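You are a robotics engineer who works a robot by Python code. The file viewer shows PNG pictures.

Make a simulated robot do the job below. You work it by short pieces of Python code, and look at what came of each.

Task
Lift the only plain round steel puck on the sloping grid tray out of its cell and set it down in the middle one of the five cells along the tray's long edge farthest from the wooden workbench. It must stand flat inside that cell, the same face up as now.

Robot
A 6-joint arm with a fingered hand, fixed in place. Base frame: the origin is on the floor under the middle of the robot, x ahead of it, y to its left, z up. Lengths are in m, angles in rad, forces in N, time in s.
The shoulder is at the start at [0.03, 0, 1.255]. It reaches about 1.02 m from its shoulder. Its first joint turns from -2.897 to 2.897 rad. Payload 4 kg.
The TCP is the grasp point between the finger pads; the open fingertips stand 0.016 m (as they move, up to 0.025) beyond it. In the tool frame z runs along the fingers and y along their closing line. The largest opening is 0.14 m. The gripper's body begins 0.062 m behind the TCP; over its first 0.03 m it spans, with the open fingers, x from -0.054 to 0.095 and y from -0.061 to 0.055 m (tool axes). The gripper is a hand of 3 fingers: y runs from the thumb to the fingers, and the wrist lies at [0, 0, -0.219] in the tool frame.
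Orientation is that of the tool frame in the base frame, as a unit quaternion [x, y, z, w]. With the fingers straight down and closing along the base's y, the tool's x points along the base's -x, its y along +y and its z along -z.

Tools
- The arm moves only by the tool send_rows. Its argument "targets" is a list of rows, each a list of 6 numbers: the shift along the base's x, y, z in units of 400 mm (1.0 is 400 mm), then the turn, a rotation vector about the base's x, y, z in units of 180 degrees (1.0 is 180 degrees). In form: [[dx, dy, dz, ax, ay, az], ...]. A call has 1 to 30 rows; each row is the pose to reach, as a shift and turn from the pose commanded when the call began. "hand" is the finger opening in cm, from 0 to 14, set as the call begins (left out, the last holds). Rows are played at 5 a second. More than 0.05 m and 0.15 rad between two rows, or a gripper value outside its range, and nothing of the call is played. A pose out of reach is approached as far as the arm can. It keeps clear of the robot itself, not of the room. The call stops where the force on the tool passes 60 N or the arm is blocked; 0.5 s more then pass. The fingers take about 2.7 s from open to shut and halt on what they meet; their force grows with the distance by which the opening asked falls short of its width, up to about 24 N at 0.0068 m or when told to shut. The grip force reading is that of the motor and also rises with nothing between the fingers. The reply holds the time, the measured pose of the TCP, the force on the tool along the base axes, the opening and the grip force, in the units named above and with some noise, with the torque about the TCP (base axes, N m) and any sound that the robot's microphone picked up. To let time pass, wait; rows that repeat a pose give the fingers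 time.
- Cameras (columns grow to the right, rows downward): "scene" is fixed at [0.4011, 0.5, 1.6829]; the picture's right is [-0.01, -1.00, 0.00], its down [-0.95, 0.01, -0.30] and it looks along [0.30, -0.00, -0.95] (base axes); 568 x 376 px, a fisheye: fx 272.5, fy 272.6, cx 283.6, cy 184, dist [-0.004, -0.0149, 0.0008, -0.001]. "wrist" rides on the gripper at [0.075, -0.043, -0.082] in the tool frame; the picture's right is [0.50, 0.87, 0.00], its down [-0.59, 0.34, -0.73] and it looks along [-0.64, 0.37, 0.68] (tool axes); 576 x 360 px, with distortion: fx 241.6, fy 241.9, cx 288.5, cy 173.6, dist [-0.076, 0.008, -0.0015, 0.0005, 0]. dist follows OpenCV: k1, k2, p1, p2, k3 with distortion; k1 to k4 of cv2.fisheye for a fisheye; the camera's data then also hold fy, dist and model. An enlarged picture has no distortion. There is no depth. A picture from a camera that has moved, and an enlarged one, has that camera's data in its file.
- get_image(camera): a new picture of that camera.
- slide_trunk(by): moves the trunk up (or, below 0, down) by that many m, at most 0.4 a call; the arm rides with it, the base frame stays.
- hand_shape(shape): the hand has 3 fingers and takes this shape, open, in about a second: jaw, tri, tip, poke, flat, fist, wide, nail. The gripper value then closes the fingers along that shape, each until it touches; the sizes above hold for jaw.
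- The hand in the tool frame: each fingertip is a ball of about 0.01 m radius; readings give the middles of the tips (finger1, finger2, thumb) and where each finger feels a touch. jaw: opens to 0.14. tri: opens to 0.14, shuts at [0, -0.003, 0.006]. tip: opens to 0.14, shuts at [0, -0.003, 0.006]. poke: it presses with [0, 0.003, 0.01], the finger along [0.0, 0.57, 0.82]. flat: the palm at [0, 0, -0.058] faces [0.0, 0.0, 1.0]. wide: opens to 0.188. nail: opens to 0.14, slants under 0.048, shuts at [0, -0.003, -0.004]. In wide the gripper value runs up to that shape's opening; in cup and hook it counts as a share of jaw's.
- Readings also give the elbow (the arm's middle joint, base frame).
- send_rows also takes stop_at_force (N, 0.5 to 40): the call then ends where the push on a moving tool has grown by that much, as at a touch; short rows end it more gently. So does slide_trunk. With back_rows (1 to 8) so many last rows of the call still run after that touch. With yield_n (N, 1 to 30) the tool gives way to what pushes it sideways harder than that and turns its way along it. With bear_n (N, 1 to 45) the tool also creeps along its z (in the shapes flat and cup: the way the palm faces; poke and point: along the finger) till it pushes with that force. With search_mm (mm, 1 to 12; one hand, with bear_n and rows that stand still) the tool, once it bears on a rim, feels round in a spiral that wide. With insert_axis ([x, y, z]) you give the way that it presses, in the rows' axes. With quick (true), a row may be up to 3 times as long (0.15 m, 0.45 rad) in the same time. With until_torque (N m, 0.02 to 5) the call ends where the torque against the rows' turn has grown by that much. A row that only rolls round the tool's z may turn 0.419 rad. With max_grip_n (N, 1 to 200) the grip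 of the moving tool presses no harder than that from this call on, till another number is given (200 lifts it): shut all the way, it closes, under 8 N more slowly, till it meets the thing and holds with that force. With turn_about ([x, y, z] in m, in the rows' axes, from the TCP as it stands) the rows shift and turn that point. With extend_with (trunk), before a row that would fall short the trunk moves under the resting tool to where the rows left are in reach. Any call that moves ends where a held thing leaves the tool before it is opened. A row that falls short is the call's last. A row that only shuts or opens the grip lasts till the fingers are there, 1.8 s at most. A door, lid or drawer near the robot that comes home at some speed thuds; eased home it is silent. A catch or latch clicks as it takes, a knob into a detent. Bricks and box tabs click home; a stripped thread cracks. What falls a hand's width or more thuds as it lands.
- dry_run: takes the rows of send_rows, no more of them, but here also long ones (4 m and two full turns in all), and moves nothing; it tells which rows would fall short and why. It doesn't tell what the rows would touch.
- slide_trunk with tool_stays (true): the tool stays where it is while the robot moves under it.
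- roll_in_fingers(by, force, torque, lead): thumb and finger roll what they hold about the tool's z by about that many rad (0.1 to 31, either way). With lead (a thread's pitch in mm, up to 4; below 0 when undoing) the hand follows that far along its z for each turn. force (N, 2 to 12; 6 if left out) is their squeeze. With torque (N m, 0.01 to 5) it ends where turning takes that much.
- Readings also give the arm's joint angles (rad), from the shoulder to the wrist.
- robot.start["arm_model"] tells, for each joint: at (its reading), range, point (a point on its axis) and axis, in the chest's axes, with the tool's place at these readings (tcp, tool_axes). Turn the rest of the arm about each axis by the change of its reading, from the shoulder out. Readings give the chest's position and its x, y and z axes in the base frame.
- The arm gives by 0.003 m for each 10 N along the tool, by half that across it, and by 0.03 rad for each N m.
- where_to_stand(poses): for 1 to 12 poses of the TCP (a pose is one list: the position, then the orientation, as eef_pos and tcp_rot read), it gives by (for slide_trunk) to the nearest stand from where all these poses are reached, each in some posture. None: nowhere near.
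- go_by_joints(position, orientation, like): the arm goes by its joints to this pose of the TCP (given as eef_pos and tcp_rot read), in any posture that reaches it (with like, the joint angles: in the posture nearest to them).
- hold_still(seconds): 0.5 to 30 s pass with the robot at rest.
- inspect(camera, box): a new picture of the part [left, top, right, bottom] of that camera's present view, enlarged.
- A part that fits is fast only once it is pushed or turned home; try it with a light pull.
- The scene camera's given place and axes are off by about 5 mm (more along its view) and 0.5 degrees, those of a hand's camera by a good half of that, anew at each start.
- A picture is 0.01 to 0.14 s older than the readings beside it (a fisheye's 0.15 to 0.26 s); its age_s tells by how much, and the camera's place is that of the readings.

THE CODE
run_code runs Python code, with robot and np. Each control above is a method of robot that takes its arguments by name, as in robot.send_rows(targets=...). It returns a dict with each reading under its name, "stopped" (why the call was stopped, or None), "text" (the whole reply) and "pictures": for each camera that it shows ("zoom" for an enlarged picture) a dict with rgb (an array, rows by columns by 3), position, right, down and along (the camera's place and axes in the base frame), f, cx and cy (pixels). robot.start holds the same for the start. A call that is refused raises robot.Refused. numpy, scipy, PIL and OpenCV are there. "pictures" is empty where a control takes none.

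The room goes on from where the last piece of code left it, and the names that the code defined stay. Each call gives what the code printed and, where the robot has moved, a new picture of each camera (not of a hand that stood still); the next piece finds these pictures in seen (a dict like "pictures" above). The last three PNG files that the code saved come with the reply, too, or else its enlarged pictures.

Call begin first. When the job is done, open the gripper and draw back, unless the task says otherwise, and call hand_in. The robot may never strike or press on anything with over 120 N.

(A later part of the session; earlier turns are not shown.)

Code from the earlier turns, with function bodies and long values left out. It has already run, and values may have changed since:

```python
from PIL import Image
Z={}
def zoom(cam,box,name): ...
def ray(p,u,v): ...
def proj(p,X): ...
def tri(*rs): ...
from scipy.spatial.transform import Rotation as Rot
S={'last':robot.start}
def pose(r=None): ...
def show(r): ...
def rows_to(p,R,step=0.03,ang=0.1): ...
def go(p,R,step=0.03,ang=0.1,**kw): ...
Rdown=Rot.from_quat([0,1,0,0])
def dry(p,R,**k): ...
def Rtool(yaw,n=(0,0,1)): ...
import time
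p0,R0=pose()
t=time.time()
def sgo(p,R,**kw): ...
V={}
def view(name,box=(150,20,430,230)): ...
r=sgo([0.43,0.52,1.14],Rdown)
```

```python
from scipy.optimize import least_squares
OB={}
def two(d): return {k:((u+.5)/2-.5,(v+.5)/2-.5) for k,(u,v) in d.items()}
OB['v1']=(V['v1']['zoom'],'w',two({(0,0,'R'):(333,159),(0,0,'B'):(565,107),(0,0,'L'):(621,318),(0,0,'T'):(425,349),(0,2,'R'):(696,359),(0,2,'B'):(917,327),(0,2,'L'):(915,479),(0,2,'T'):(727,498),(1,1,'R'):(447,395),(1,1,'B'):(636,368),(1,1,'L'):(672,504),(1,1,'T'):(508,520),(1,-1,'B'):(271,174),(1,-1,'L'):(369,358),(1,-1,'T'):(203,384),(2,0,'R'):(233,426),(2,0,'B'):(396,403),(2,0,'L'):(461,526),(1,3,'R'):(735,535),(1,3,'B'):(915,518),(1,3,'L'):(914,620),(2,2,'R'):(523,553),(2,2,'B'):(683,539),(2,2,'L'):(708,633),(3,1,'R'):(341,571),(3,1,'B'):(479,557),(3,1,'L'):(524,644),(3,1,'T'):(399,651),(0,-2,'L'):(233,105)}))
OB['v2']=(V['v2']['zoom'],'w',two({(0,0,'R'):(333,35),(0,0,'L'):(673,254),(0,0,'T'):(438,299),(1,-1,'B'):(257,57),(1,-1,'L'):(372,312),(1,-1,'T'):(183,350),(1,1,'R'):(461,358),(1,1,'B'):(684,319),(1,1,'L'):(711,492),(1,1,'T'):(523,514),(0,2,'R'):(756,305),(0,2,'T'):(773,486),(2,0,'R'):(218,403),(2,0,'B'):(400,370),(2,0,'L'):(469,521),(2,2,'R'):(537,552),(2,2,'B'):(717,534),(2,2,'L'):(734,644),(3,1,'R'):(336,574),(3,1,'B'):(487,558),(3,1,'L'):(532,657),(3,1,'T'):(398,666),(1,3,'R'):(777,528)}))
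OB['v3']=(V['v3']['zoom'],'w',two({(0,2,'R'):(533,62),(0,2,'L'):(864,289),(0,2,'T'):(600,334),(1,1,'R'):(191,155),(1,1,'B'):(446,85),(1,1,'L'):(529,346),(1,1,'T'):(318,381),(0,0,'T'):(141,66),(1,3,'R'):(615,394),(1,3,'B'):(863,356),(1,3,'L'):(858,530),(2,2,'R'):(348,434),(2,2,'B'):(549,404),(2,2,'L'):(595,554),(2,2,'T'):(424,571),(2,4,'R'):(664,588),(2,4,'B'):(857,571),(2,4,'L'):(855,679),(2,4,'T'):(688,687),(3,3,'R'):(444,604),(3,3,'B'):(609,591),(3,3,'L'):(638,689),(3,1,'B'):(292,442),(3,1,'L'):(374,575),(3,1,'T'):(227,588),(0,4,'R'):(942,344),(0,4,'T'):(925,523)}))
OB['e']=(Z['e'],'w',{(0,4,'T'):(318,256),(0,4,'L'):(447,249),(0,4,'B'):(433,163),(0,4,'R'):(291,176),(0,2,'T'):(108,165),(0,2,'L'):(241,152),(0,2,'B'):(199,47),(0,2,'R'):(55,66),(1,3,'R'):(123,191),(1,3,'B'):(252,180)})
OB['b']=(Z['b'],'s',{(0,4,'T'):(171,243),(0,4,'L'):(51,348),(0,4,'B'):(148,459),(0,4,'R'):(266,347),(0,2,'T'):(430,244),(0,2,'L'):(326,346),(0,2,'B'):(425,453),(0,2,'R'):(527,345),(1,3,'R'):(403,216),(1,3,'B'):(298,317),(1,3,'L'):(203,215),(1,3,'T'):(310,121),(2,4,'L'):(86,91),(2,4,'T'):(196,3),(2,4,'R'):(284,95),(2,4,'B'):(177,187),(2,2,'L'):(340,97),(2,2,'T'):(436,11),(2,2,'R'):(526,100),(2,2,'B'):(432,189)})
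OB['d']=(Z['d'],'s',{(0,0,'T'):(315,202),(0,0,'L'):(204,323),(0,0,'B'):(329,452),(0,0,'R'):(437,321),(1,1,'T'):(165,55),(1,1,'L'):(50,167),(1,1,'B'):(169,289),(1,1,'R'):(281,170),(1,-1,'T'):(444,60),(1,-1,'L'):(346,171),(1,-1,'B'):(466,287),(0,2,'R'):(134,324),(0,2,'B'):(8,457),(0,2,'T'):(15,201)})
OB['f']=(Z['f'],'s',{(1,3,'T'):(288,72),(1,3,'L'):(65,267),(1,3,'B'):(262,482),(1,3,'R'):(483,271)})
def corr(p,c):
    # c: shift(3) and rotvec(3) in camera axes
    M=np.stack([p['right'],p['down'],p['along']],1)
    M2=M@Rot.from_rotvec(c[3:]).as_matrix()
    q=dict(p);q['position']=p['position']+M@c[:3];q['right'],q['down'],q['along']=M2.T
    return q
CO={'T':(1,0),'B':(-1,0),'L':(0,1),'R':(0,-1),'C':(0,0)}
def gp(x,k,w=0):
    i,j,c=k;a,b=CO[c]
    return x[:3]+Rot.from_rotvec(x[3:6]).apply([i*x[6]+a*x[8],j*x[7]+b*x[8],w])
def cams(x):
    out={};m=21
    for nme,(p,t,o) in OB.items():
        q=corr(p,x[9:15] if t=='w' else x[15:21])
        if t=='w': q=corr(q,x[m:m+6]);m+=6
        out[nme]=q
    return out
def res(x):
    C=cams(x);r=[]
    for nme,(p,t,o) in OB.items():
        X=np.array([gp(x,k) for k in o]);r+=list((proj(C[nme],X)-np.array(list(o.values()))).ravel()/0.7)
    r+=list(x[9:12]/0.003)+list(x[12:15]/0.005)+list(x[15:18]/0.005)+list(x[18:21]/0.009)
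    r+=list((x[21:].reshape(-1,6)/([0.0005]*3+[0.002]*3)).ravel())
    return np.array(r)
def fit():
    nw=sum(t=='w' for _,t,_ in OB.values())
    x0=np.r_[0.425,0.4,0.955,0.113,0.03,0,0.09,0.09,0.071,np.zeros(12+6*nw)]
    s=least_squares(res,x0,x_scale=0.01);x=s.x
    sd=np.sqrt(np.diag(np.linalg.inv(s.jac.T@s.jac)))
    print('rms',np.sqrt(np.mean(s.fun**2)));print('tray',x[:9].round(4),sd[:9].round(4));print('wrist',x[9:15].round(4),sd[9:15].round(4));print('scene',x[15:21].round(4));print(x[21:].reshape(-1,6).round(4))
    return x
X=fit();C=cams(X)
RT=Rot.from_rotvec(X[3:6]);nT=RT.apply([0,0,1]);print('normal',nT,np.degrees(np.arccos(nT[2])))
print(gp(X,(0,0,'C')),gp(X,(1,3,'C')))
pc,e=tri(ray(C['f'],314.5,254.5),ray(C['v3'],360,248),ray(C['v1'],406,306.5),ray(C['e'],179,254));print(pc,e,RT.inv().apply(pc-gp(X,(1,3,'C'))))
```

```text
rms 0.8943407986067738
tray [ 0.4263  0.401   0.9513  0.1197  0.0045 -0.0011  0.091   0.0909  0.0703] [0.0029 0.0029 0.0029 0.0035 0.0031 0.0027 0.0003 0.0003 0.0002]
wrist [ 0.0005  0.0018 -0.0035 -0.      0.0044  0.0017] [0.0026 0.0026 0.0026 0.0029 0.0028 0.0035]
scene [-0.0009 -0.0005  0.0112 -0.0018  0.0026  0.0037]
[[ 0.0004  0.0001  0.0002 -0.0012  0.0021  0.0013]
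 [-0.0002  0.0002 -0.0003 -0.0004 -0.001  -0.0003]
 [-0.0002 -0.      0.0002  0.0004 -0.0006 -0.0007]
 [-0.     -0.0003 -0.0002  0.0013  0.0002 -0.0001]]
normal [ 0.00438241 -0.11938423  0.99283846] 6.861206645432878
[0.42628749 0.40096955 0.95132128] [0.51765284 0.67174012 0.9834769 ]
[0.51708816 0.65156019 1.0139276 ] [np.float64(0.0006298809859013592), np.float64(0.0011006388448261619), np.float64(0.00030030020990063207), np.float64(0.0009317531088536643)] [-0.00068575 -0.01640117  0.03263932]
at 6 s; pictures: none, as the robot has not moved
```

```python
def hand(cm,n=6,**kw):
    r=robot.send_rows(targets=[[0]*6]*n,hand=cm,**kw);S['last']=r;print(cm,r['opening'],r['gripper_force'],r['fingertips']);return r
for o in (10,7.6,6.5): hand(o)
r=robot.hand_shape(shape='tri');S['last']=r;print(r['fingertips'])
for o in (7.6,10): hand(o)
rad=np.array([0.597,0.802,0]);tan=np.array([-0.802,0.597,0])
def Rg(extra,yaw=23):
    ax=np.cross(rad,nT);ax/=np.linalg.norm(ax)
    return Rot.from_rotvec(ax*np.radians(extra))*Rtool(yaw,nT)
print(Rg(6).apply([0,0,-1]))
for ex in range(0,11):
    R=Rg(ex)
    print(ex,[robot.where_to_stand(poses=[list(pc+nT*h)+list(R.as_quat())])['text'] for h in (-0.012,0.03,0.06)])
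```

```text
10 0.1009 0.0 [[0.0517, 0.0296, 0.0063], [-0.0528, 0.031, 0.0056], [-0.0004, -0.0596, 0.0064]]
7.6 0.0758 0.1 [[0.0419, 0.0235, 0.0064], [-0.0427, 0.0237, 0.0071], [-0.0004, -0.0471, 0.005]]
6.5 0.064 0.0 [[0.0367, 0.021, 0.0064], [-0.0372, 0.0208, 0.0067], [0.0008, -0.0432, 0.0054]]
[[0.0677, 0.0387, 0.0065], [-0.0672, 0.0389, 0.0061], [0.0004, -0.0779, 0.0067]]
7.6 0.077 0.0 [[0.0419, 0.0237, 0.0038], [-0.0421, 0.0244, 0.0052], [0.0003, -0.0485, 0.0051]]
10 0.0988 0.1 [[0.0518, 0.0295, 0.0055], [-0.0515, 0.0298, 0.0044], [0.0, -0.0598, 0.0047]]
[-0.05837258 -0.20177696  0.97769049]
0 ['by: None', 'by: None', 'by: None']
1 ['by: None', 'by: None', 'by: None']
2 ['by: None', 'by: None', 'by: None']
3 ['by: None', 'by: None', 'by: None']
4 ['by: None', 'by: None', 'by: None']
5 ['by: None', 'by: None', 'by: None']
6 ['by: None', 'by: None', 'by: None']
7 ['by: None', 'by: None', 'by: None']
8 ['by: None', 'by: None', 'by: 0.0']
9 ['by: None', 'by: 0.0', 'by: 0.0']
10 ['by: 0.0', 'by: 0.0', 'by: 0.0']
at 17 s; pictures: scene, wrist
```

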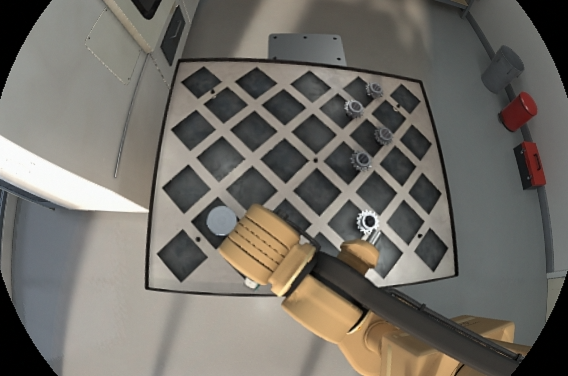

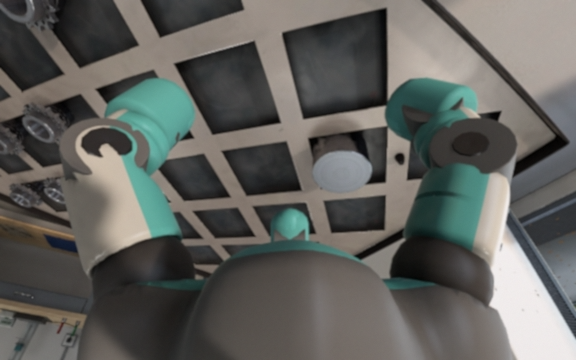

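```python
def path_rows(wps,step=0.04,ang=0.12):
    p0,R0=pose();rows=[];pa,Ra=p0,R0
    for p,R in wps:
        p=np.array(p);d=p-pa;rv=(R*Ra.inv()).as_rotvec()
        n=int(max(1,np.ceil(np.linalg.norm(d)/step),np.ceil(np.linalg.norm(rv)/ang)))
        for i in range(1,n+1):
            pi=pa+d*i/n;Ri=Rot.from_rotvec(rv*i/n)*Ra
            rows.append(list((pi-p0)/0.4)+list((Ri*R0.inv()).as_rotvec()/np.pi))
        pa,Ra=p,R
    return rows
for ex in range(2,12):
    R=Rg(ex);zt=R.apply([0,0,-1])
    g=pc-nT*0.008
    W=g+0.219*zt
    print(ex,np.hypot(W[0]-.0307,W[1]).round(4),W[2].round(3),robot.dry_run(targets=path_rows([(g+zt*0.1,R),(g,R)]))['text'].split('\n')[0])
```

```text
2 0.786 1.223 every row is in reach
3 0.7822 1.222 every row is in reach
4 0.7784 1.221 every row is in reach
5 0.7747 1.221 every row is in reach
6 0.7709 1.22 every row is in reach
7 0.7672 1.219 every row is in reach
8 0.7635 1.218 every row is in reach
9 0.7597 1.218 every row is in reach
10 0.7561 1.217 every row is in reach
11 0.7524 1.216 every row is in reach
at 17 s; pictures: scene, wrist
```

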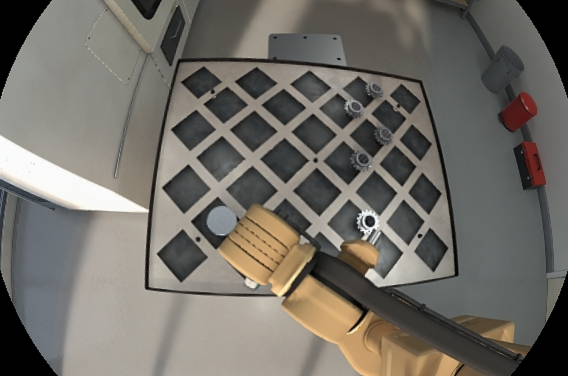

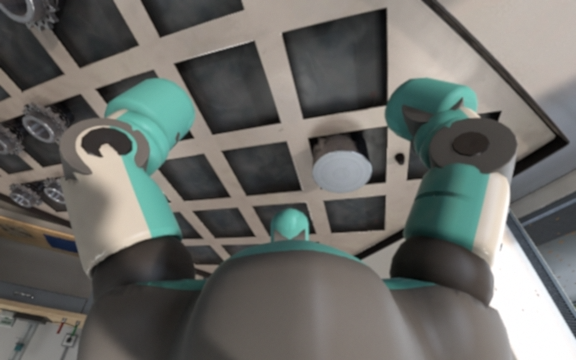

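```python
RG=Rg(4);zt=RG.apply([0,0,-1])
g=pc-nT*0.009
r=sgo(g+nT*0.08,RG,step=0.02,ang=0.07,hand=11)
r=robot.hold_still(seconds=1.0);S['last']=r
print(r['text']);print('err',pose()[0]-(g+nT*0.08),(pose()[1]*RG.inv()).as_rotvec())
view('v4',(140,20,450,240))
```

```text
{'stopped': None, 'time': 19.5, 'eef_pos': [0.5121, 0.6429, 1.0846], 'tcp_rot': [-0.2, 0.976, 0.083, 0.032], 'force': [0.6, -0.1, 0.6], 'moment': [0.02, 0.02, -0.01], 'opening': 0.1091, 'gripper_force': 0.0}
time: 20.5
eef_pos: [0.5118, 0.6428, 1.0847]
tcp_rot: [-0.199, 0.976, 0.084, 0.033]
force: [-0.2, -0.2, 0.7]
mean force: [0.14, -0.15, 0.03]
moment: [0.0, 0.0, 0.02]
opening: 0.1091
gripper_force: 0.1
shape: tri
fingertips: [[0.0574, 0.0335, 0.0058], [-0.0568, 0.0336, 0.004], [0.0, -0.0653, 0.0044]]
joint angles: [-0.904, 1.216, 0.0, 1.812, 0.086, 1.412, -1.075]
elbow: [0.2387, 0.2667, 1.3807]
trunk travel left (down, up): [-0.254, 0.336]
chest position: [0.001, 0.0008, 1.2555]
chest axes: [[1.0, 0.0, -0.0003], [0.0, 1.0, -0.0004], [0.0003, 0.0004, 1.0]]
err [-0.00559931 -0.00028391  0.00028087] [0.00243151 0.00590103 0.00404923]
v4 (358, 576, 3) 372.0 276.9 251.6 [0.4584 0.5612 1.1509] [ 0.4606  0.6963 -0.5505]
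at 20 s; pictures: scene, wrist, v4.png
```

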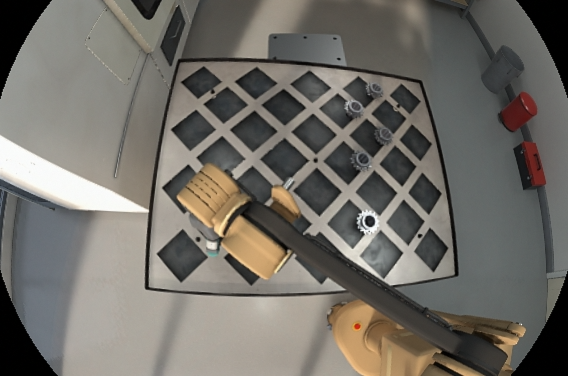

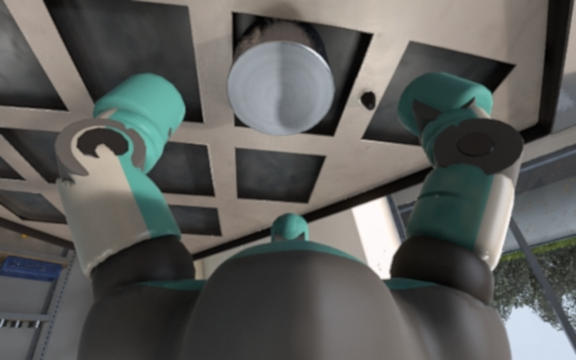

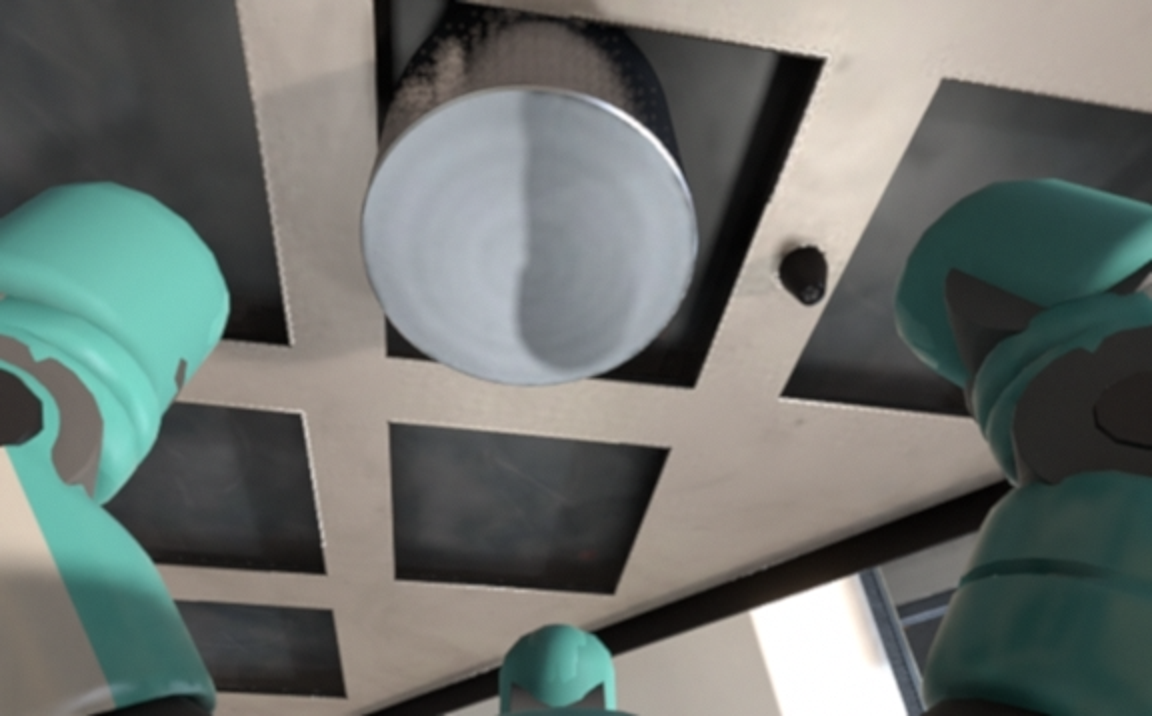

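```python
OB['v4']=(V['v4']['zoom'],'w',two({(1,3,'B'):(825,58),(1,3,'L'):(696,387),(1,3,'T'):(386,356),(0,4,'R'):(942,79),(0,4,'T'):(780,397),(2,2,'L'):(292,345),(2,4,'R'):(388,421),(2,4,'B'):(671,448),(2,4,'L'):(615,594),(2,4,'T'):(395,579),(3,3,'B'):(303,412),(3,3,'L'):(326,574),(4,4,'B'):(333,609),(4,4,'L'):(347,696)}))
X=fit();C=cams(X);RT=Rot.from_rotvec(X[3:6]);nT=RT.apply([0,0,1]);print(nT)
h2=lambda L:[((u+.5)/2-.5,(v+.5)/2-.5) for u,v in L]
rim={'v4':h2([(361,232),(697,238),(530,86),(530,386),(400,135),(655,135),(410,338),(645,345)]),'v3':h2([(628,497),(813,492),(725,431),(715,562)]),'f':[(198,262),(431,248),(320,142),(308,367)],'v1':h2([(743,614),(882,610),(815,574),(810,653)])}
def onplane(c,u,v,P0,n):
    o,d=ray(c,u,v);return o+d*((P0-o)@n)/(d@n)
def rr(y):
    r=[]
    for k,L in rim.items():
        for u,v in L: r.append(np.linalg.norm(onplane(C[k],u,v,y[:3],nT)-y[:3])-y[3])
    return np.array(r)*1000
s=least_squares(rr,np.r_[pc,0.038]);pc=s.x[:3];rp=s.x[3];print(s.x,s.fun.round(1));print(RT.inv().apply(pc-gp(X,(1,3,'C'))))
# cell depth from far wall bottom
B=gp(X,(1,3,'B'));L=gp(X,(1,3,'L'));wn=np.cross(L-B,nT);wn/=np.linalg.norm(wn)
for uv in h2([(779,55),(720,220)]): print('depth',(onplane(C['v4'],*uv,B,wn)-B)@nT)
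print('target',gp(X,(0,0,'C')))
```

```text
rms 0.8692231924302648
tray [ 4.252e-01  4.004e-01  9.518e-01  1.198e-01  4.300e-03 -3.000e-04
  9.090e-02  9.090e-02  7.030e-02] [0.0021 0.0021 0.0028 0.0027 0.0028 0.0024 0.0002 0.0002 0.0002]
wrist [ 0.0003  0.0012 -0.0047 -0.0002  0.005   0.0015] [0.0018 0.0024 0.0019 0.0022 0.0025 0.003 ]
scene [-0.0001  0.0004  0.0105 -0.002   0.0022  0.003 ]
[[ 0.0004  0.0001  0.0003 -0.0013  0.0023  0.0012]
 [-0.0001  0.0003 -0.0003 -0.0005 -0.0008 -0.0004]
 [-0.0002 -0.      0.0001  0.0004 -0.0003 -0.0008]
 [-0.     -0.0003 -0.0002  0.0014  0.0001 -0.0002]
 [-0.0001 -0.      0.      0.     -0.0005  0.0004]]
[ 0.00423655 -0.11955737  0.99281825]
[0.51685393 0.65116618 1.01516092 0.03771725] [-0.  -0.3 -0.5  0.2  0.   0.1 -0.2 -0.3 -0.3  0.  -0.3 -0.2 -0.3  0.3
 -0.4 -0.3  0.4  0.7  0.8  0.6]
[ 0.00045106 -0.01613877  0.03332262]
depth -0.030825145793574326
depth -0.032277669203529015
target [0.42516495 0.40041962 0.95179304]
at 20 s; pictures: none, as the robot has not moved
```

```python
g=pc-nT*0.009
def err(p,R):
    r=robot.hold_still(seconds=0.6);S['last']=r
    print('err',(pose()[0]-p).round(4),(pose()[1]*R.inv()).as_rotvec().round(4),'F',r['mean force'],r['moment'],'open',r['opening'],r['gripper_force']);return r
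r=sgo(g+nT*0.035,RG,step=0.01);err(g+nT*0.035,RG)
view('v5',(140,20,450,240))
```

```text
{'stopped': None, 'time': 22.0, 'eef_pos': [0.5187, 0.6486, 1.0397], 'tcp_rot': [-0.195, 0.977, 0.078, 0.037], 'force': [-0.5, -0.2, 0.3], 'moment': [-0.01, 0.01, -0.02], 'opening': 0.1091, 'gripper_force': 0.0}
err [ 0.0018  0.0005 -0.0012] [-0.0076 -0.0035 -0.0052] F [-0.09, 0.07, -0.26] [-0.03, 0.01, 0.01] open 0.1091 0.1
v5 (358, 576, 3) 372.0 276.9 251.6 [0.4644 0.5671 1.1069] [ 0.4714  0.6877 -0.5521]
at 23 s; pictures: scene, wrist, v5.png
```

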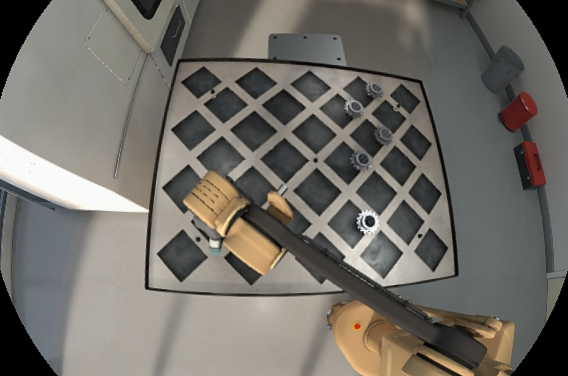

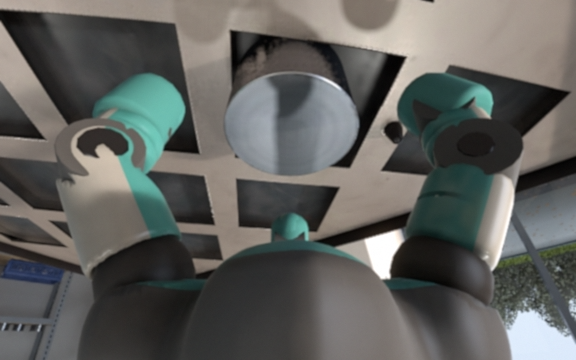

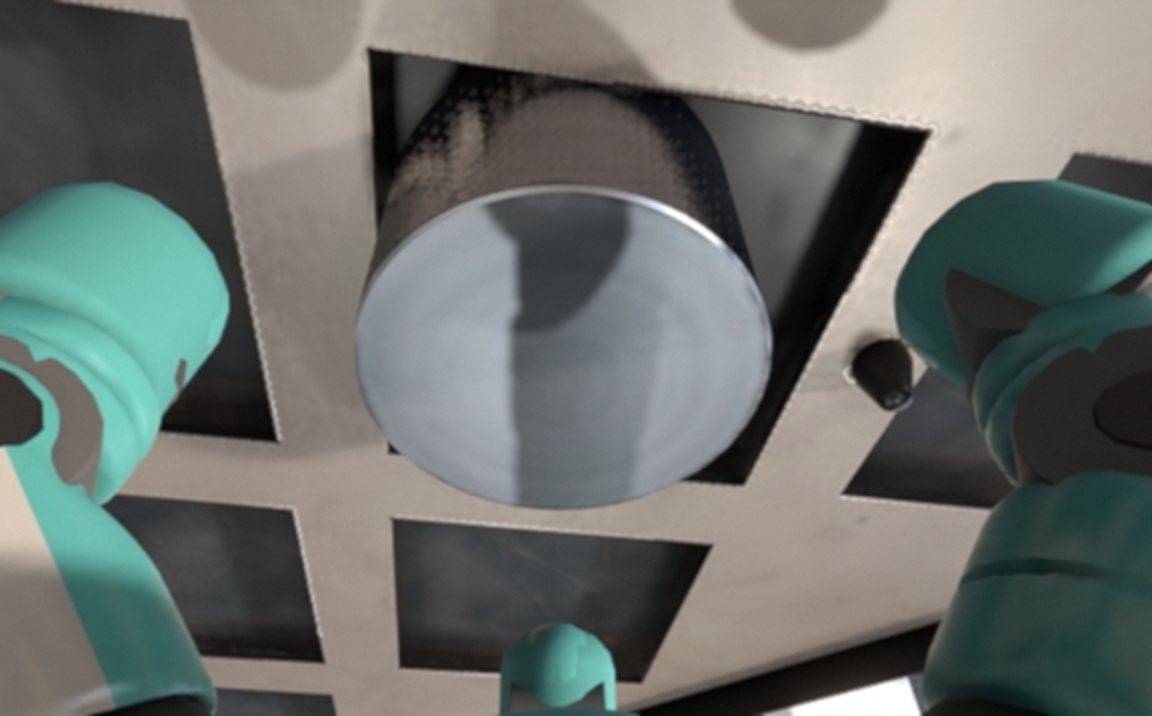

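```python
p,R=pose()
r=sgo(g+np.array([0.0005,0,0]),Rot.from_rotvec(0.5*(RG*R.inv()).as_rotvec())*R,step=0.005,stop_at_force=5);print(r['text']);err(g,RG)
p,R=pose()
for t in S['last']['fingertips']:
    q=p+R.apply(t);l=RT.inv().apply(q-pc);print(l.round(4),np.hypot(*l[:2]).round(4))
view('v6',(140,20,450,240))
```

```text
{'stopped': None, 'time': 24.6, 'eef_pos': [0.5197, 0.6516, 1.0069], 'tcp_rot': [-0.198, 0.976, 0.082, 0.037], 'force': [-0.7, -0.3, 1.1], 'moment': [0.02, 0.01, 0.01], 'opening': 0.1091, 'gripper_force': 0.2}
time: 24.6
eef_pos: [0.5197, 0.6516, 1.0069]
tcp_rot: [-0.198, 0.976, 0.082, 0.037]
force: [-0.7, -0.3, 1.1]
moment: [0.02, 0.01, 0.01]
opening: 0.1091
gripper_force: 0.2
shape: tri
fingertips: [[0.0574, 0.0335, 0.0058], [-0.0568, 0.0336, 0.004], [0.0, -0.0653, 0.0044]]
joint angles: [-0.906, 1.384, 0.0, 1.868, 0.077, 1.408, -1.072]
elbow: [0.2501, 0.2806, 1.3222]
joints allow a turn about the tool's z of: [4.014, -1.92]
trunk travel left (down, up): [-0.254, 0.336]
chest position: [0.001, 0.0007, 1.2555]
chest axes: [[1.0, 0.0, -0.0002], [0.0, 1.0, -0.0003], [0.0002, 0.0003, 1.0]]
err [ 0.003  -0.0006  0.0007] [ 0.0002 -0.0025  0.0013] F [0.1, -0.17, 0.46] [-0.02, -0.01, 0.01] open 0.1091 0.1
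[-0.0627  0.0081 -0.0165] 0.0632
[ 0.0421  0.0527 -0.0075] 0.0675
[ 0.0289 -0.0603 -0.0149] 0.0669
v6 (358, 576, 3) 372.0 276.9 251.6 [0.4641 0.5708 1.0725] [ 0.4672  0.6936 -0.5484]
at 25 s; pictures: scene, wrist, v6.png
```

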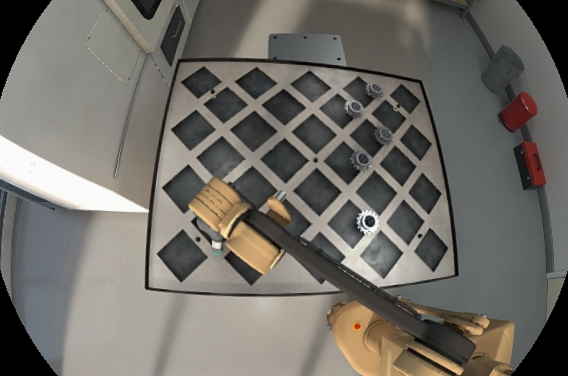

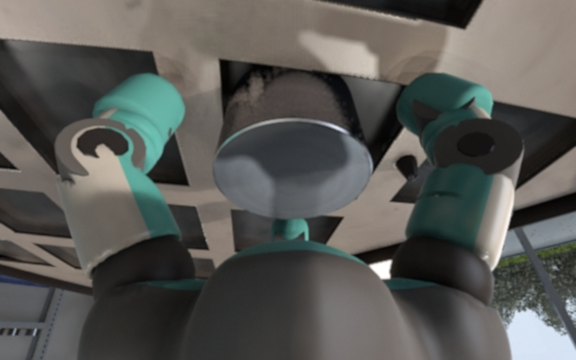

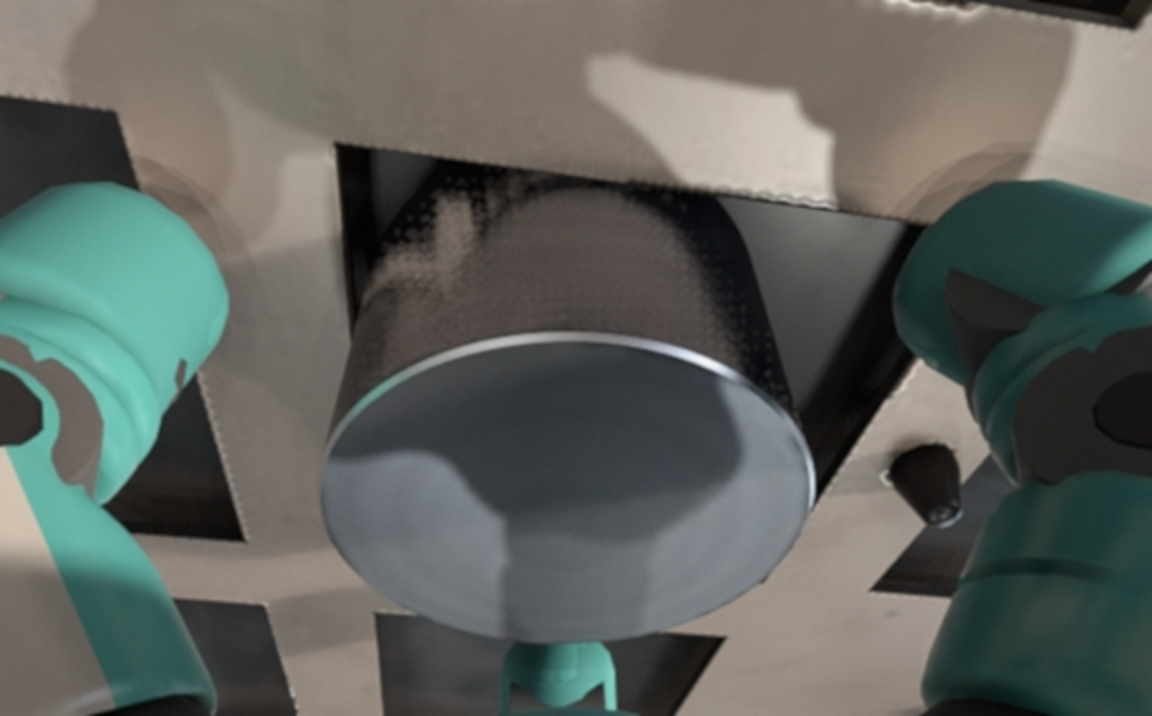

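```python
OB['v5']=(V['v5']['zoom'],'w',two({(1,3,'R'):(367,47),(1,3,'B'):(934,130),(1,3,'L'):(745,485),(1,3,'T'):(388,452),(0,4,'R'):(1074,153),(0,4,'T'):(843,493),(2,2,'B'):(189,19),(2,2,'L'):(279,441),(2,4,'R'):(391,518),(2,4,'B'):(713,545),(2,4,'L'):(647,682),(2,4,'T'):(399,667),(3,3,'B'):(293,509),(3,3,'L'):(323,662)}))
OB['v6']=(V['v6']['zoom'],'w',two({(1,3,'R'):(334,142),(0,4,'T'):(870,589),(2,2,'B'):(117,111),(2,2,'L'):(246,541),(2,4,'R'):(374,612),(2,4,'B'):(727,637),(3,3,'B'):(266,603)}))
X=fit();C=cams(X);RT=Rot.from_rotvec(X[3:6]);nT=RT.apply([0,0,1]);print(nT)
rim['v5']=h2([(356,350),(772,352),(565,185),(565,510)]);rim['v6']=h2([(321,487),(817,497),(570,332),(570,642)])
s=least_squares(rr,np.r_[pc,0.038]);pc=s.x[:3];rp=s.x[3];print(s.x,s.fun.round(1));print(RT.inv().apply(pc-gp(X,(1,3,'C'))))
RG=Rg(3.3)
g=pc-nT*0.011
r=sgo(g,RG,step=0.002,ang=0.005,stop_at_force=5);err(g,RG)
p,R=pose()
for t in S['last']['fingertips']:
    q=p+R.apply(t);l=RT.inv().apply(q-pc);print(l.round(4),np.hypot(*l[:2]).round(4))
```

```text
rms 0.8970254578888253
tray [ 4.249e-01  4.000e-01  9.518e-01  1.205e-01  4.400e-03 -2.000e-04
  9.090e-02  9.090e-02  7.040e-02] [0.002  0.002  0.0027 0.0023 0.0024 0.0023 0.0002 0.0002 0.0002]
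wrist [-0.0003  0.0008 -0.005  -0.0003  0.0055  0.0023] [0.0017 0.0024 0.0019 0.0018 0.0022 0.0028]
scene [ 0.0009  0.0007  0.0107 -0.0021  0.0014  0.0031]
[[ 0.0004  0.0001  0.0003 -0.0013  0.0024  0.0009]
 [-0.0001  0.0002 -0.0003 -0.0005 -0.0005 -0.0006]
 [-0.0002 -0.0001  0.0001  0.0004 -0.     -0.0012]
 [-0.0001 -0.0003 -0.0003  0.0012 -0.0001 -0.0004]
 [ 0.0001 -0.0001 -0.0003 -0.0002  0.0002  0.0002]
 [ 0.0002 -0.0004  0.0009  0.0006  0.0002  0.0017]
 [-0.0005  0.0004 -0.0005 -0.0003 -0.0013 -0.0002]]
[ 0.0043759  -0.12022704  0.99273678]
[0.51634885 0.65048164 1.01566096 0.03762187] [ 0.1 -0.4 -0.4  0.1  0.2  0.  -0.2 -0.5 -0.2 -0.1 -0.1 -0.4 -0.3  0.3
 -0.2 -0.4  0.6  0.7  1.2  0.2 -0.4 -0.3 -0.3  0.5 -0.4  0.3 -0.2  0.6]
[ 0.00030295 -0.01614458  0.03368947]
{'stopped': None, 'time': 26.3, 'eef_pos': [0.515, 0.6509, 1.0047], 'tcp_rot': [-0.198, 0.977, 0.077, 0.032], 'force': [0.0, 0.2, -0.9], 'moment': [0.01, -0.01, 0.02], 'opening': 0.1091, 'gripper_force': 0.0}
err [-0.0013 -0.0009  0.0001] [-0.0028 -0.0019  0.0005] F [-0.03, 0.26, 0.05] [0.01, 0.02, -0.03] open 0.1091 0.0
[-0.067   0.0077 -0.0187] 0.0674
[ 0.0379  0.0524 -0.0111] 0.0646
[ 0.0245 -0.0607 -0.0169] 0.0655
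at 27 s; pictures: scene, wrist
```

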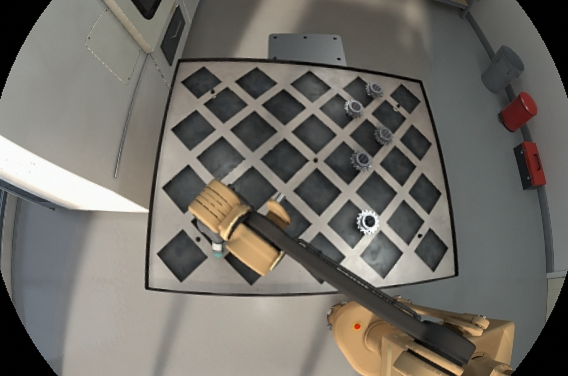

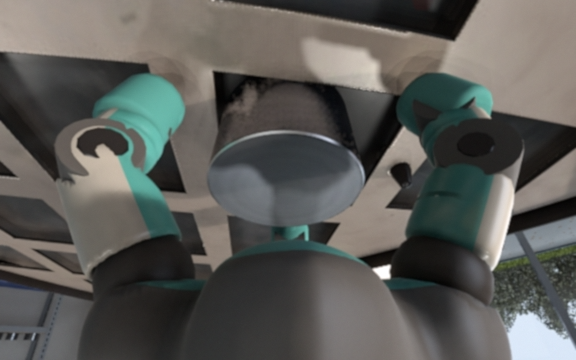

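```python
r=hand(8.2,3)
r=hand(0,8);print(r['text'])
r=err(g,RG)
view('v7',(140,20,450,240))
```

```text
8.2 0.0827 0.1 [[0.0451, 0.0256, 0.0054], [-0.0442, 0.0254, 0.0053], [0.0002, -0.0501, 0.0051]]
0 0.0701 24.2 [[0.0358, 0.0198, 0.0045], [-0.0415, 0.0237, 0.0056], [-0.0004, -0.0458, 0.0049]]
time: 30.9
eef_pos: [0.5143, 0.6513, 1.0032]
tcp_rot: [-0.198, 0.977, 0.078, 0.032]
force: [-1.1, -1.6, -2.9]
mean force: [-0.46, -0.5, -0.01]
moment: [-0.01, -0.03, 0.0]
opening: 0.0701
gripper_force: 24.2
shape: tri
fingertips: [[0.0358, 0.0198, 0.0045], [-0.0415, 0.0237, 0.0056], [-0.0004, -0.0458, 0.0049]]
touch: [[0.0289, 0.0189, 0.0051], [-0.0353, 0.0197, 0.0048], [-0.0005, -0.0372, 0.0047]]
joint angles: [-0.911, 1.381, 0.0, 1.881, 0.077, 1.421, -1.066]
elbow: [0.2497, 0.2824, 1.3244]
joints allow a turn about the tool's z of: [4.014, -1.92]
trunk travel left (down, up): [-0.254, 0.336]
chest position: [0.0005, 0.0006, 1.2538]
chest axes: [[1.0, 0.0, -0.0005], [0.0, 1.0, -0.0007], [0.0005, 0.0007, 1.0]]
err [-0.002  -0.0005 -0.0015] [-0.0008 -0.0015  0.0005] F [-2.15, -0.06, -2.84] [-0.01, -0.03, 0.08] open 0.0701 23.4
v7 (358, 576, 3) 372.0 276.9 251.6 [0.4615 0.5692 1.0719] [ 0.4623  0.6876 -0.5598]
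at 32 s; pictures: scene, wrist, v7.png
```

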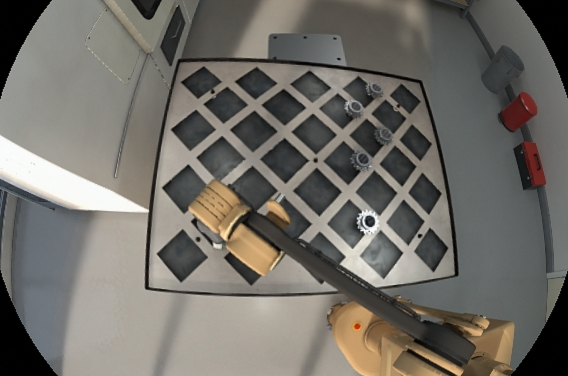

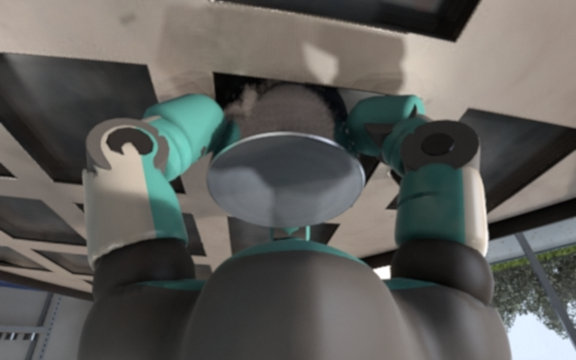

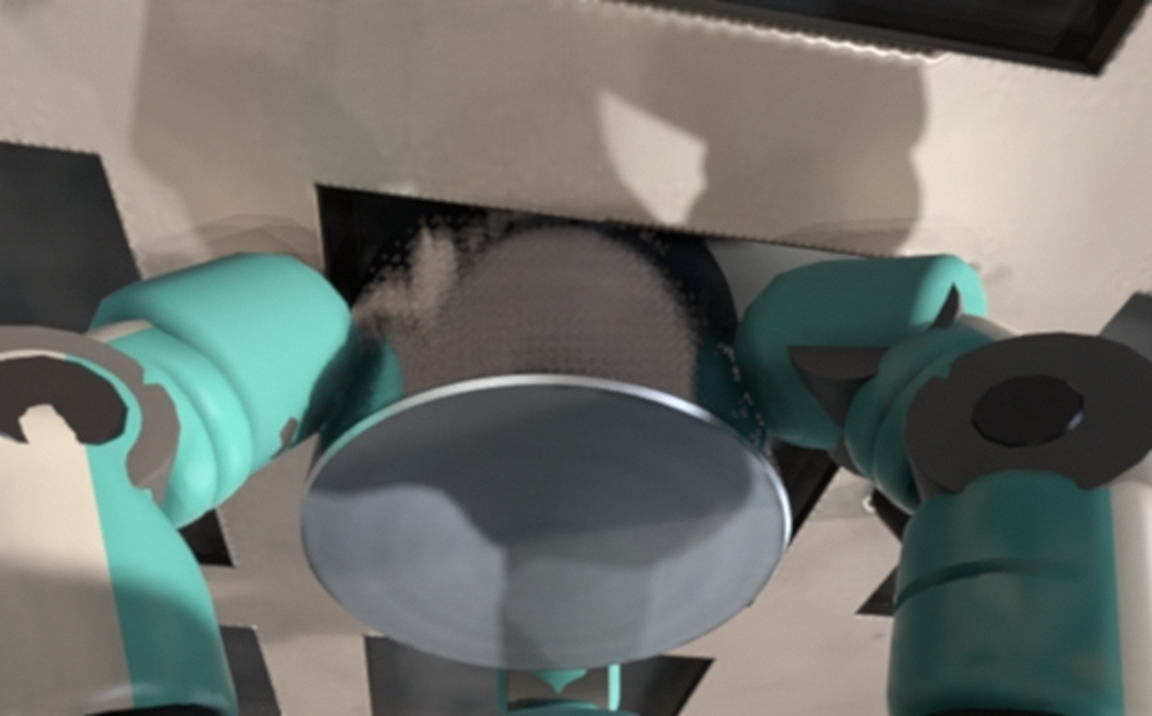

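```python
pg,Rgr=pose()
vdir=RT.apply([0,1,0])
def rel(d,n,**kw):
    d=np.array(d,float)
    r=robot.send_rows(targets=[list(d*i/n/0.4)+[0,0,0] for i in range(1,n+1)],**kw);S['last']=r;show(r);return r
r=rel(nT*0.014+vdir*0.001,7)
r=err(pg,Rgr);print(r['text'])
view('v8',(140,20,450,240))
```

```text
{'stopped': None, 'time': 33.4, 'eef_pos': [0.5145, 0.6517, 1.0182], 'tcp_rot': [-0.197, 0.977, 0.076, 0.03], 'force': [0.3, 2.6, -24.3], 'moment': [-0.09, 0.1, -0.02], 'opening': 0.07, 'gripper_force': 24.0}
err [ 0.0006 -0.0019  0.0197] [ 0.0049 -0.003  -0.0017] F [-0.12, -1.68, -7.07] [0.22, -0.09, -0.01] open 0.0697 23.8
time: 34.0
eef_pos: [0.5149, 0.6494, 1.0229]
tcp_rot: [-0.197, 0.976, 0.08, 0.034]
force: [-1.1, -1.3, -7.4]
mean force: [-0.12, -1.68, -7.07]
moment: [0.22, -0.09, -0.01]
opening: 0.0697
gripper_force: 23.8
shape: tri
fingertips: [[0.0347, 0.0201, 0.0049], [-0.039, 0.0226, 0.0047], [-0.0004, -0.0458, 0.0049]]
touch: [[0.0276, 0.0168, 0.0052], [-0.0345, 0.0205, 0.0093], [0.0004, -0.038, 0.0047]]
joint angles: [-0.909, 1.337, 0.0, 1.873, 0.077, 1.415, -1.066]
elbow: [0.2519, 0.282, 1.3367]
trunk travel left (down, up): [-0.254, 0.336]
chest position: [0.0002, 0.0011, 1.2548]
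chest axes: [[1.0, -0.0001, -0.0006], [0.0001, 1.0, -0.0006], [0.0006, 0.0006, 1.0]]
v8 (358, 576, 3) 372.0 276.9 251.6 [0.4592 0.5671 1.0902] [ 0.4651  0.6912 -0.5531]
at 34 s; pictures: scene, wrist, v8.png
```

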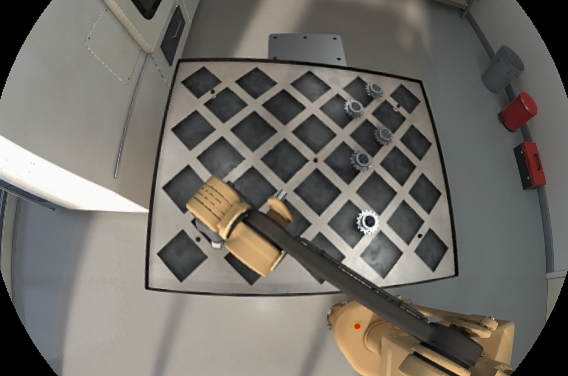

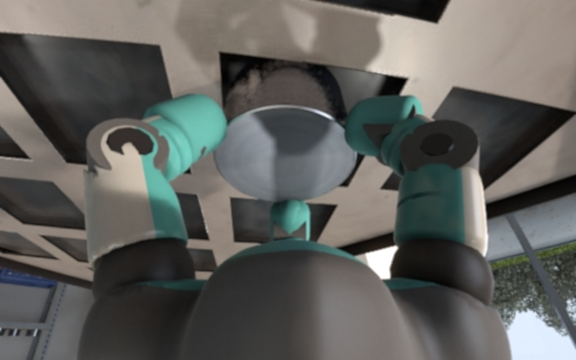

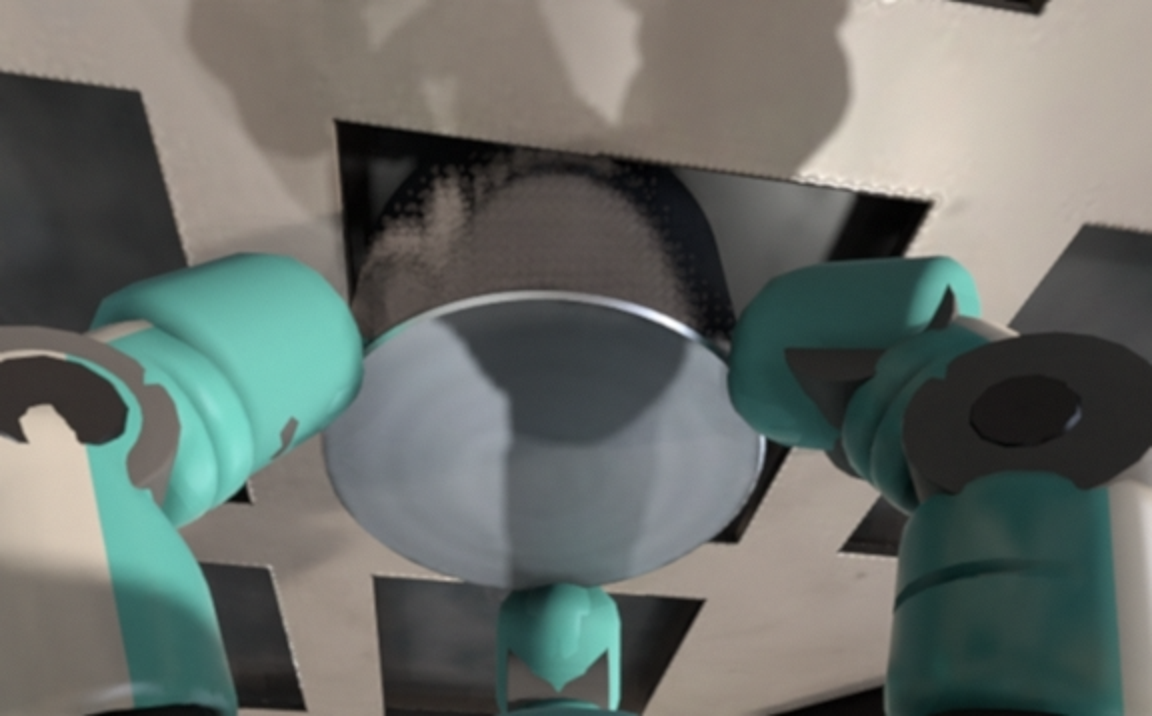

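```python
def wc(p): return corr(p,X[9:15])
def puckfit(c,pts,n=None):
    n=nT if n is None else n
    f=lambda y:np.array([np.linalg.norm(onplane(c,u,v,y,n)-y)-rp for u,v in pts])*1000
    s=least_squares(f,pc);return s.x,s.fun.round(1)
for k,pts in (('v7',[(301,520),(793,525),(548,374),(548,670)]),('v8',[(322,440),(767,452),(545,290),(545,590)])):
    y,e=puckfit(wc(V[k]['zoom']),h2(pts));print(k,y.round(4),e,RT.inv().apply(y-pc).round(4))
r=robot.hold_still(seconds=1);S['last']=r;print(r['text'])
```

```text
v7 [0.5175 0.6498 1.017 ] [-0.1 -0.1  0.1  0.1] [ 0.0012 -0.0005  0.0014]
v8 [0.5163 0.6507 1.0176] [ 0.1  0.1 -0.2 -0.1] [-0.0001  0.0005  0.0019]
time: 35.0
eef_pos: [0.5149, 0.6495, 1.0234]
tcp_rot: [-0.197, 0.976, 0.08, 0.035]
force: [-0.5, -2.0, -5.4]
mean force: [-0.44, -1.78, -6.27]
moment: [0.33, -0.2, -0.03]
opening: 0.0696
gripper_force: 24.3
shape: tri
fingertips: [[0.0347, 0.0201, 0.0049], [-0.039, 0.0226, 0.0047], [-0.0004, -0.0458, 0.0049]]
touch: [[0.0282, 0.0171, 0.0053], [-0.035, 0.0204, 0.0098], [0.0003, -0.0382, 0.0042]]
joint angles: [-0.909, 1.333, 0.0, 1.874, 0.077, 1.412, -1.066]
elbow: [0.2471, 0.2818, 1.3417]
trunk travel left (down, up): [-0.254, 0.336]
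chest position: [0.0002, 0.0011, 1.2548]
chest axes: [[1.0, 0.0, -0.0005], [0.0, 1.0, -0.0005], [0.0005, 0.0005, 1.0]]
at 35 s; pictures: scene, wrist
```

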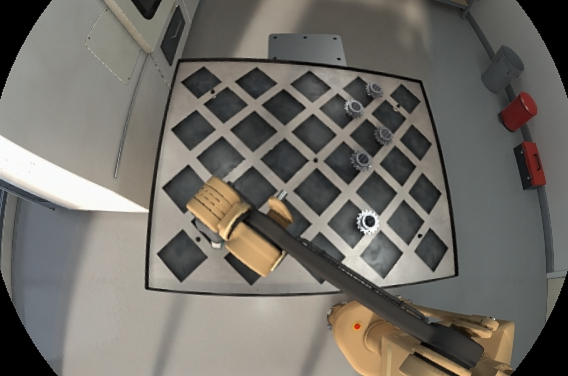

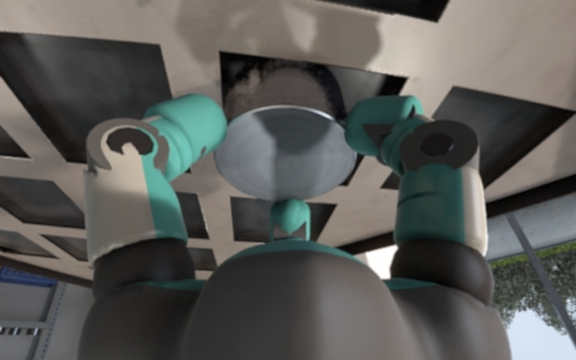

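```python
r=hand(10,6)
err(g,RG)
for ex in (0,0.5,1,1.5,2):
    R=Rg(ex);print(ex,dry(pc-nT*0.013,R,step=0.005))
view('v9',(140,20,450,240))
y,e=puckfit(wc(V['v9']['zoom']),h2([(322,440),(767,452),(545,290),(545,590)]));print(y)
```

```text
10 0.0996 0.1 [[0.0507, 0.03, 0.0069], [-0.0524, 0.03, 0.0058], [-0.0007, -0.061, 0.0055]]
err [-0.0029 -0.0034  0.0192] [-0.0016  0.0024  0.0008] F [0.24, 0.24, -0.08] [0.02, 0.01, 0.02] open 0.0996 0.0
0 would fall short: row 5 (row 5: joint 2 at its end (1 is at the shoulder); short by 0.004 m and 0.017 rad; the last pose is in reach with the trunk moved by -0.05 m; with extend_with the robot looks for a place from which the rows are in reach)
0.5 every row is in reach
1 every row is in reach
1.5 every row is in reach
2 every row is in reach
v9 (358, 576, 3) 372.0 276.9 251.6 [0.4597 0.568  1.091 ] [ 0.462   0.6865 -0.5615]
[0.51655074 0.65135686 1.01694334]
at 39 s; pictures: scene, wrist, v9.png
```

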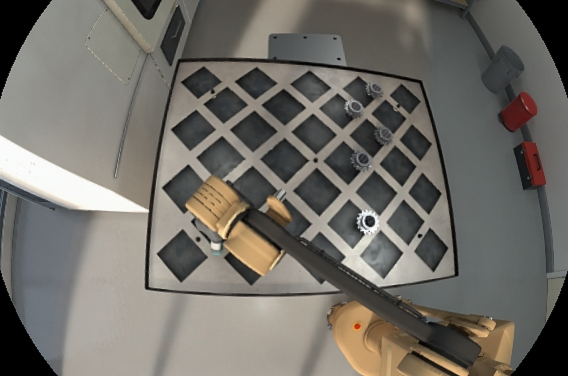

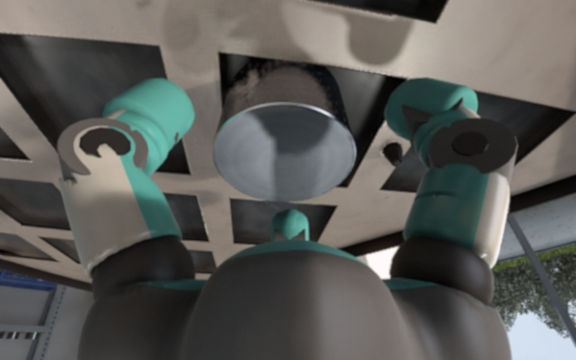

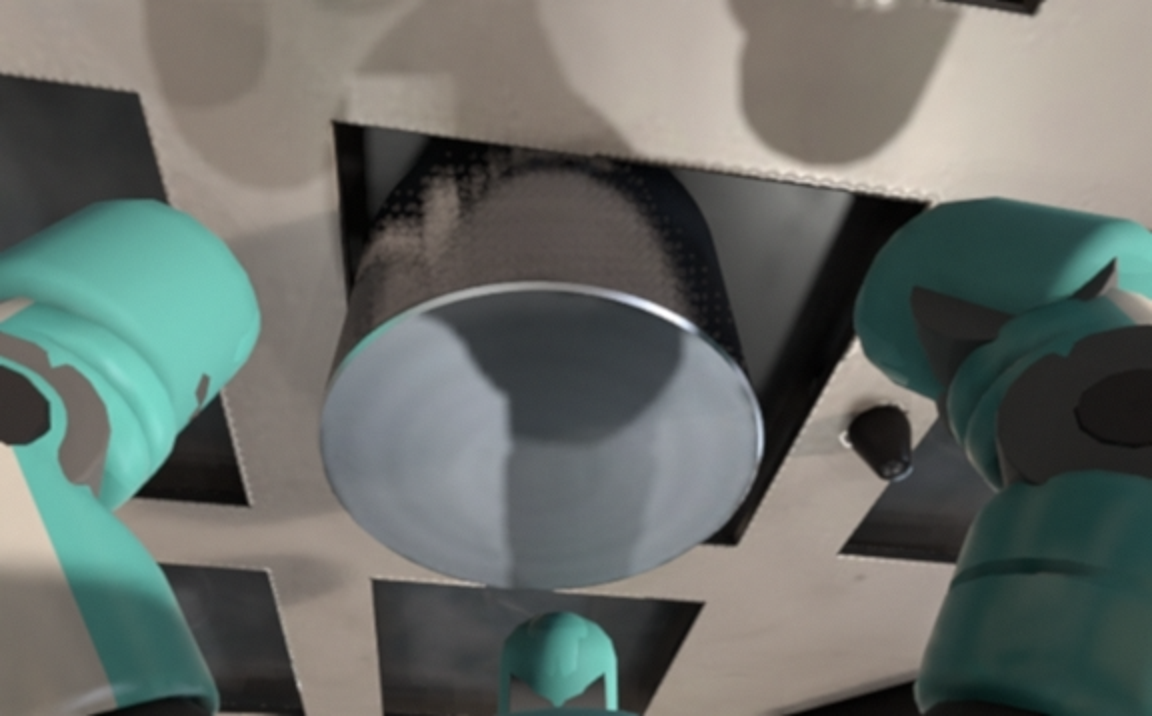

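```python
pc=np.array([0.5168,0.6506,1.0163])
RG=Rg(1.0)
r=sgo(pc+nT*0.035,Rg(3),step=0.01)
r=robot.slide_trunk(by=-0.035,tool_stays=True);S['last']=r;show(r)
r=robot.hand_shape(shape='jaw');S['last']=r
r=hand(9.5,4)
r=sgo(pc+nT*0.02,RG,step=0.005,ang=0.02);err(pc+nT*0.02,RG)
g=pc-nT*0.013
r=sgo(g,RG,step=0.004,stop_at_force=4);r=err(g,RG);print(r['text'])
```

```text
{'stopped': None, 'time': 40.2, 'eef_pos': [0.5166, 0.647, 1.0474], 'tcp_rot': [-0.198, 0.977, 0.077, 0.03], 'force': [-0.2, 0.2, 0.3], 'moment': [0.01, 0.02, -0.03], 'opening': 0.0996, 'gripper_force': 0.1}
{'stopped': None, 'time': 41.3, 'eef_pos': [0.5177, 0.6494, 1.0489], 'tcp_rot': [-0.198, 0.977, 0.077, 0.03], 'force': [0.7, -0.2, -0.8], 'moment': [0.02, -0.01, 0.01], 'opening': 0.0996, 'gripper_force': 0.1}
9.5 0.0949 0.1 [[0.0494, 0.029, 0.0063], [-0.0498, 0.0295, 0.0057], [-0.0003, -0.058, 0.0052]]
{'stopped': None, 'time': 45.3, 'eef_pos': [0.5155, 0.6492, 1.036], 'tcp_rot': [-0.196, 0.978, 0.067, 0.016], 'force': [0.2, -0.6, 0.3], 'moment': [0.01, 0.01, -0.01], 'opening': 0.0949, 'gripper_force': 0.1}
err [-0.0006  0.001  -0.001 ] [ 0.0034  0.0018 -0.0051] F [-0.26, 0.21, 0.17] [0.01, 0.0, -0.01] open 0.0949 0.1
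{'stopped': None, 'time': 47.8, 'eef_pos': [0.5178, 0.6525, 1.004], 'tcp_rot': [-0.199, 0.978, 0.064, 0.017], 'force': [0.2, -0.2, 0.7], 'moment': [-0.02, -0.01, -0.01], 'opening': 0.0949, 'gripper_force': 0.0}
err [0.0011 0.0005 0.0006] [-0.0022 -0.0018  0.0006] F [0.17, 0.19, 0.02] [0.03, 0.03, 0.01] open 0.0949 0.1
time: 48.4
eef_pos: [0.5178, 0.6527, 1.004]
tcp_rot: [-0.199, 0.978, 0.064, 0.017]
force: [-0.7, 0.2, -0.3]
mean force: [0.17, 0.19, 0.02]
moment: [0.03, 0.03, 0.01]
opening: 0.0949
gripper_force: 0.1
shape: jaw
fingertips: [[0.0494, 0.029, 0.0063], [-0.0498, 0.0295, 0.0057], [-0.0003, -0.058, 0.0052]]
joint angles: [-0.909, 1.412, 0.0, 1.742, 0.077, 1.463, -1.068]
elbow: [0.2474, 0.2852, 1.2801]
trunk travel left (down, up): [-0.219, 0.371]
chest position: [0.0004, 0.0012, 1.2219]
chest axes: [[1.0, 0.0, -0.0003], [0.0, 1.0, -0.0004], [0.0003, 0.0004, 1.0]]
at 48 s; pictures: scene, wrist
```

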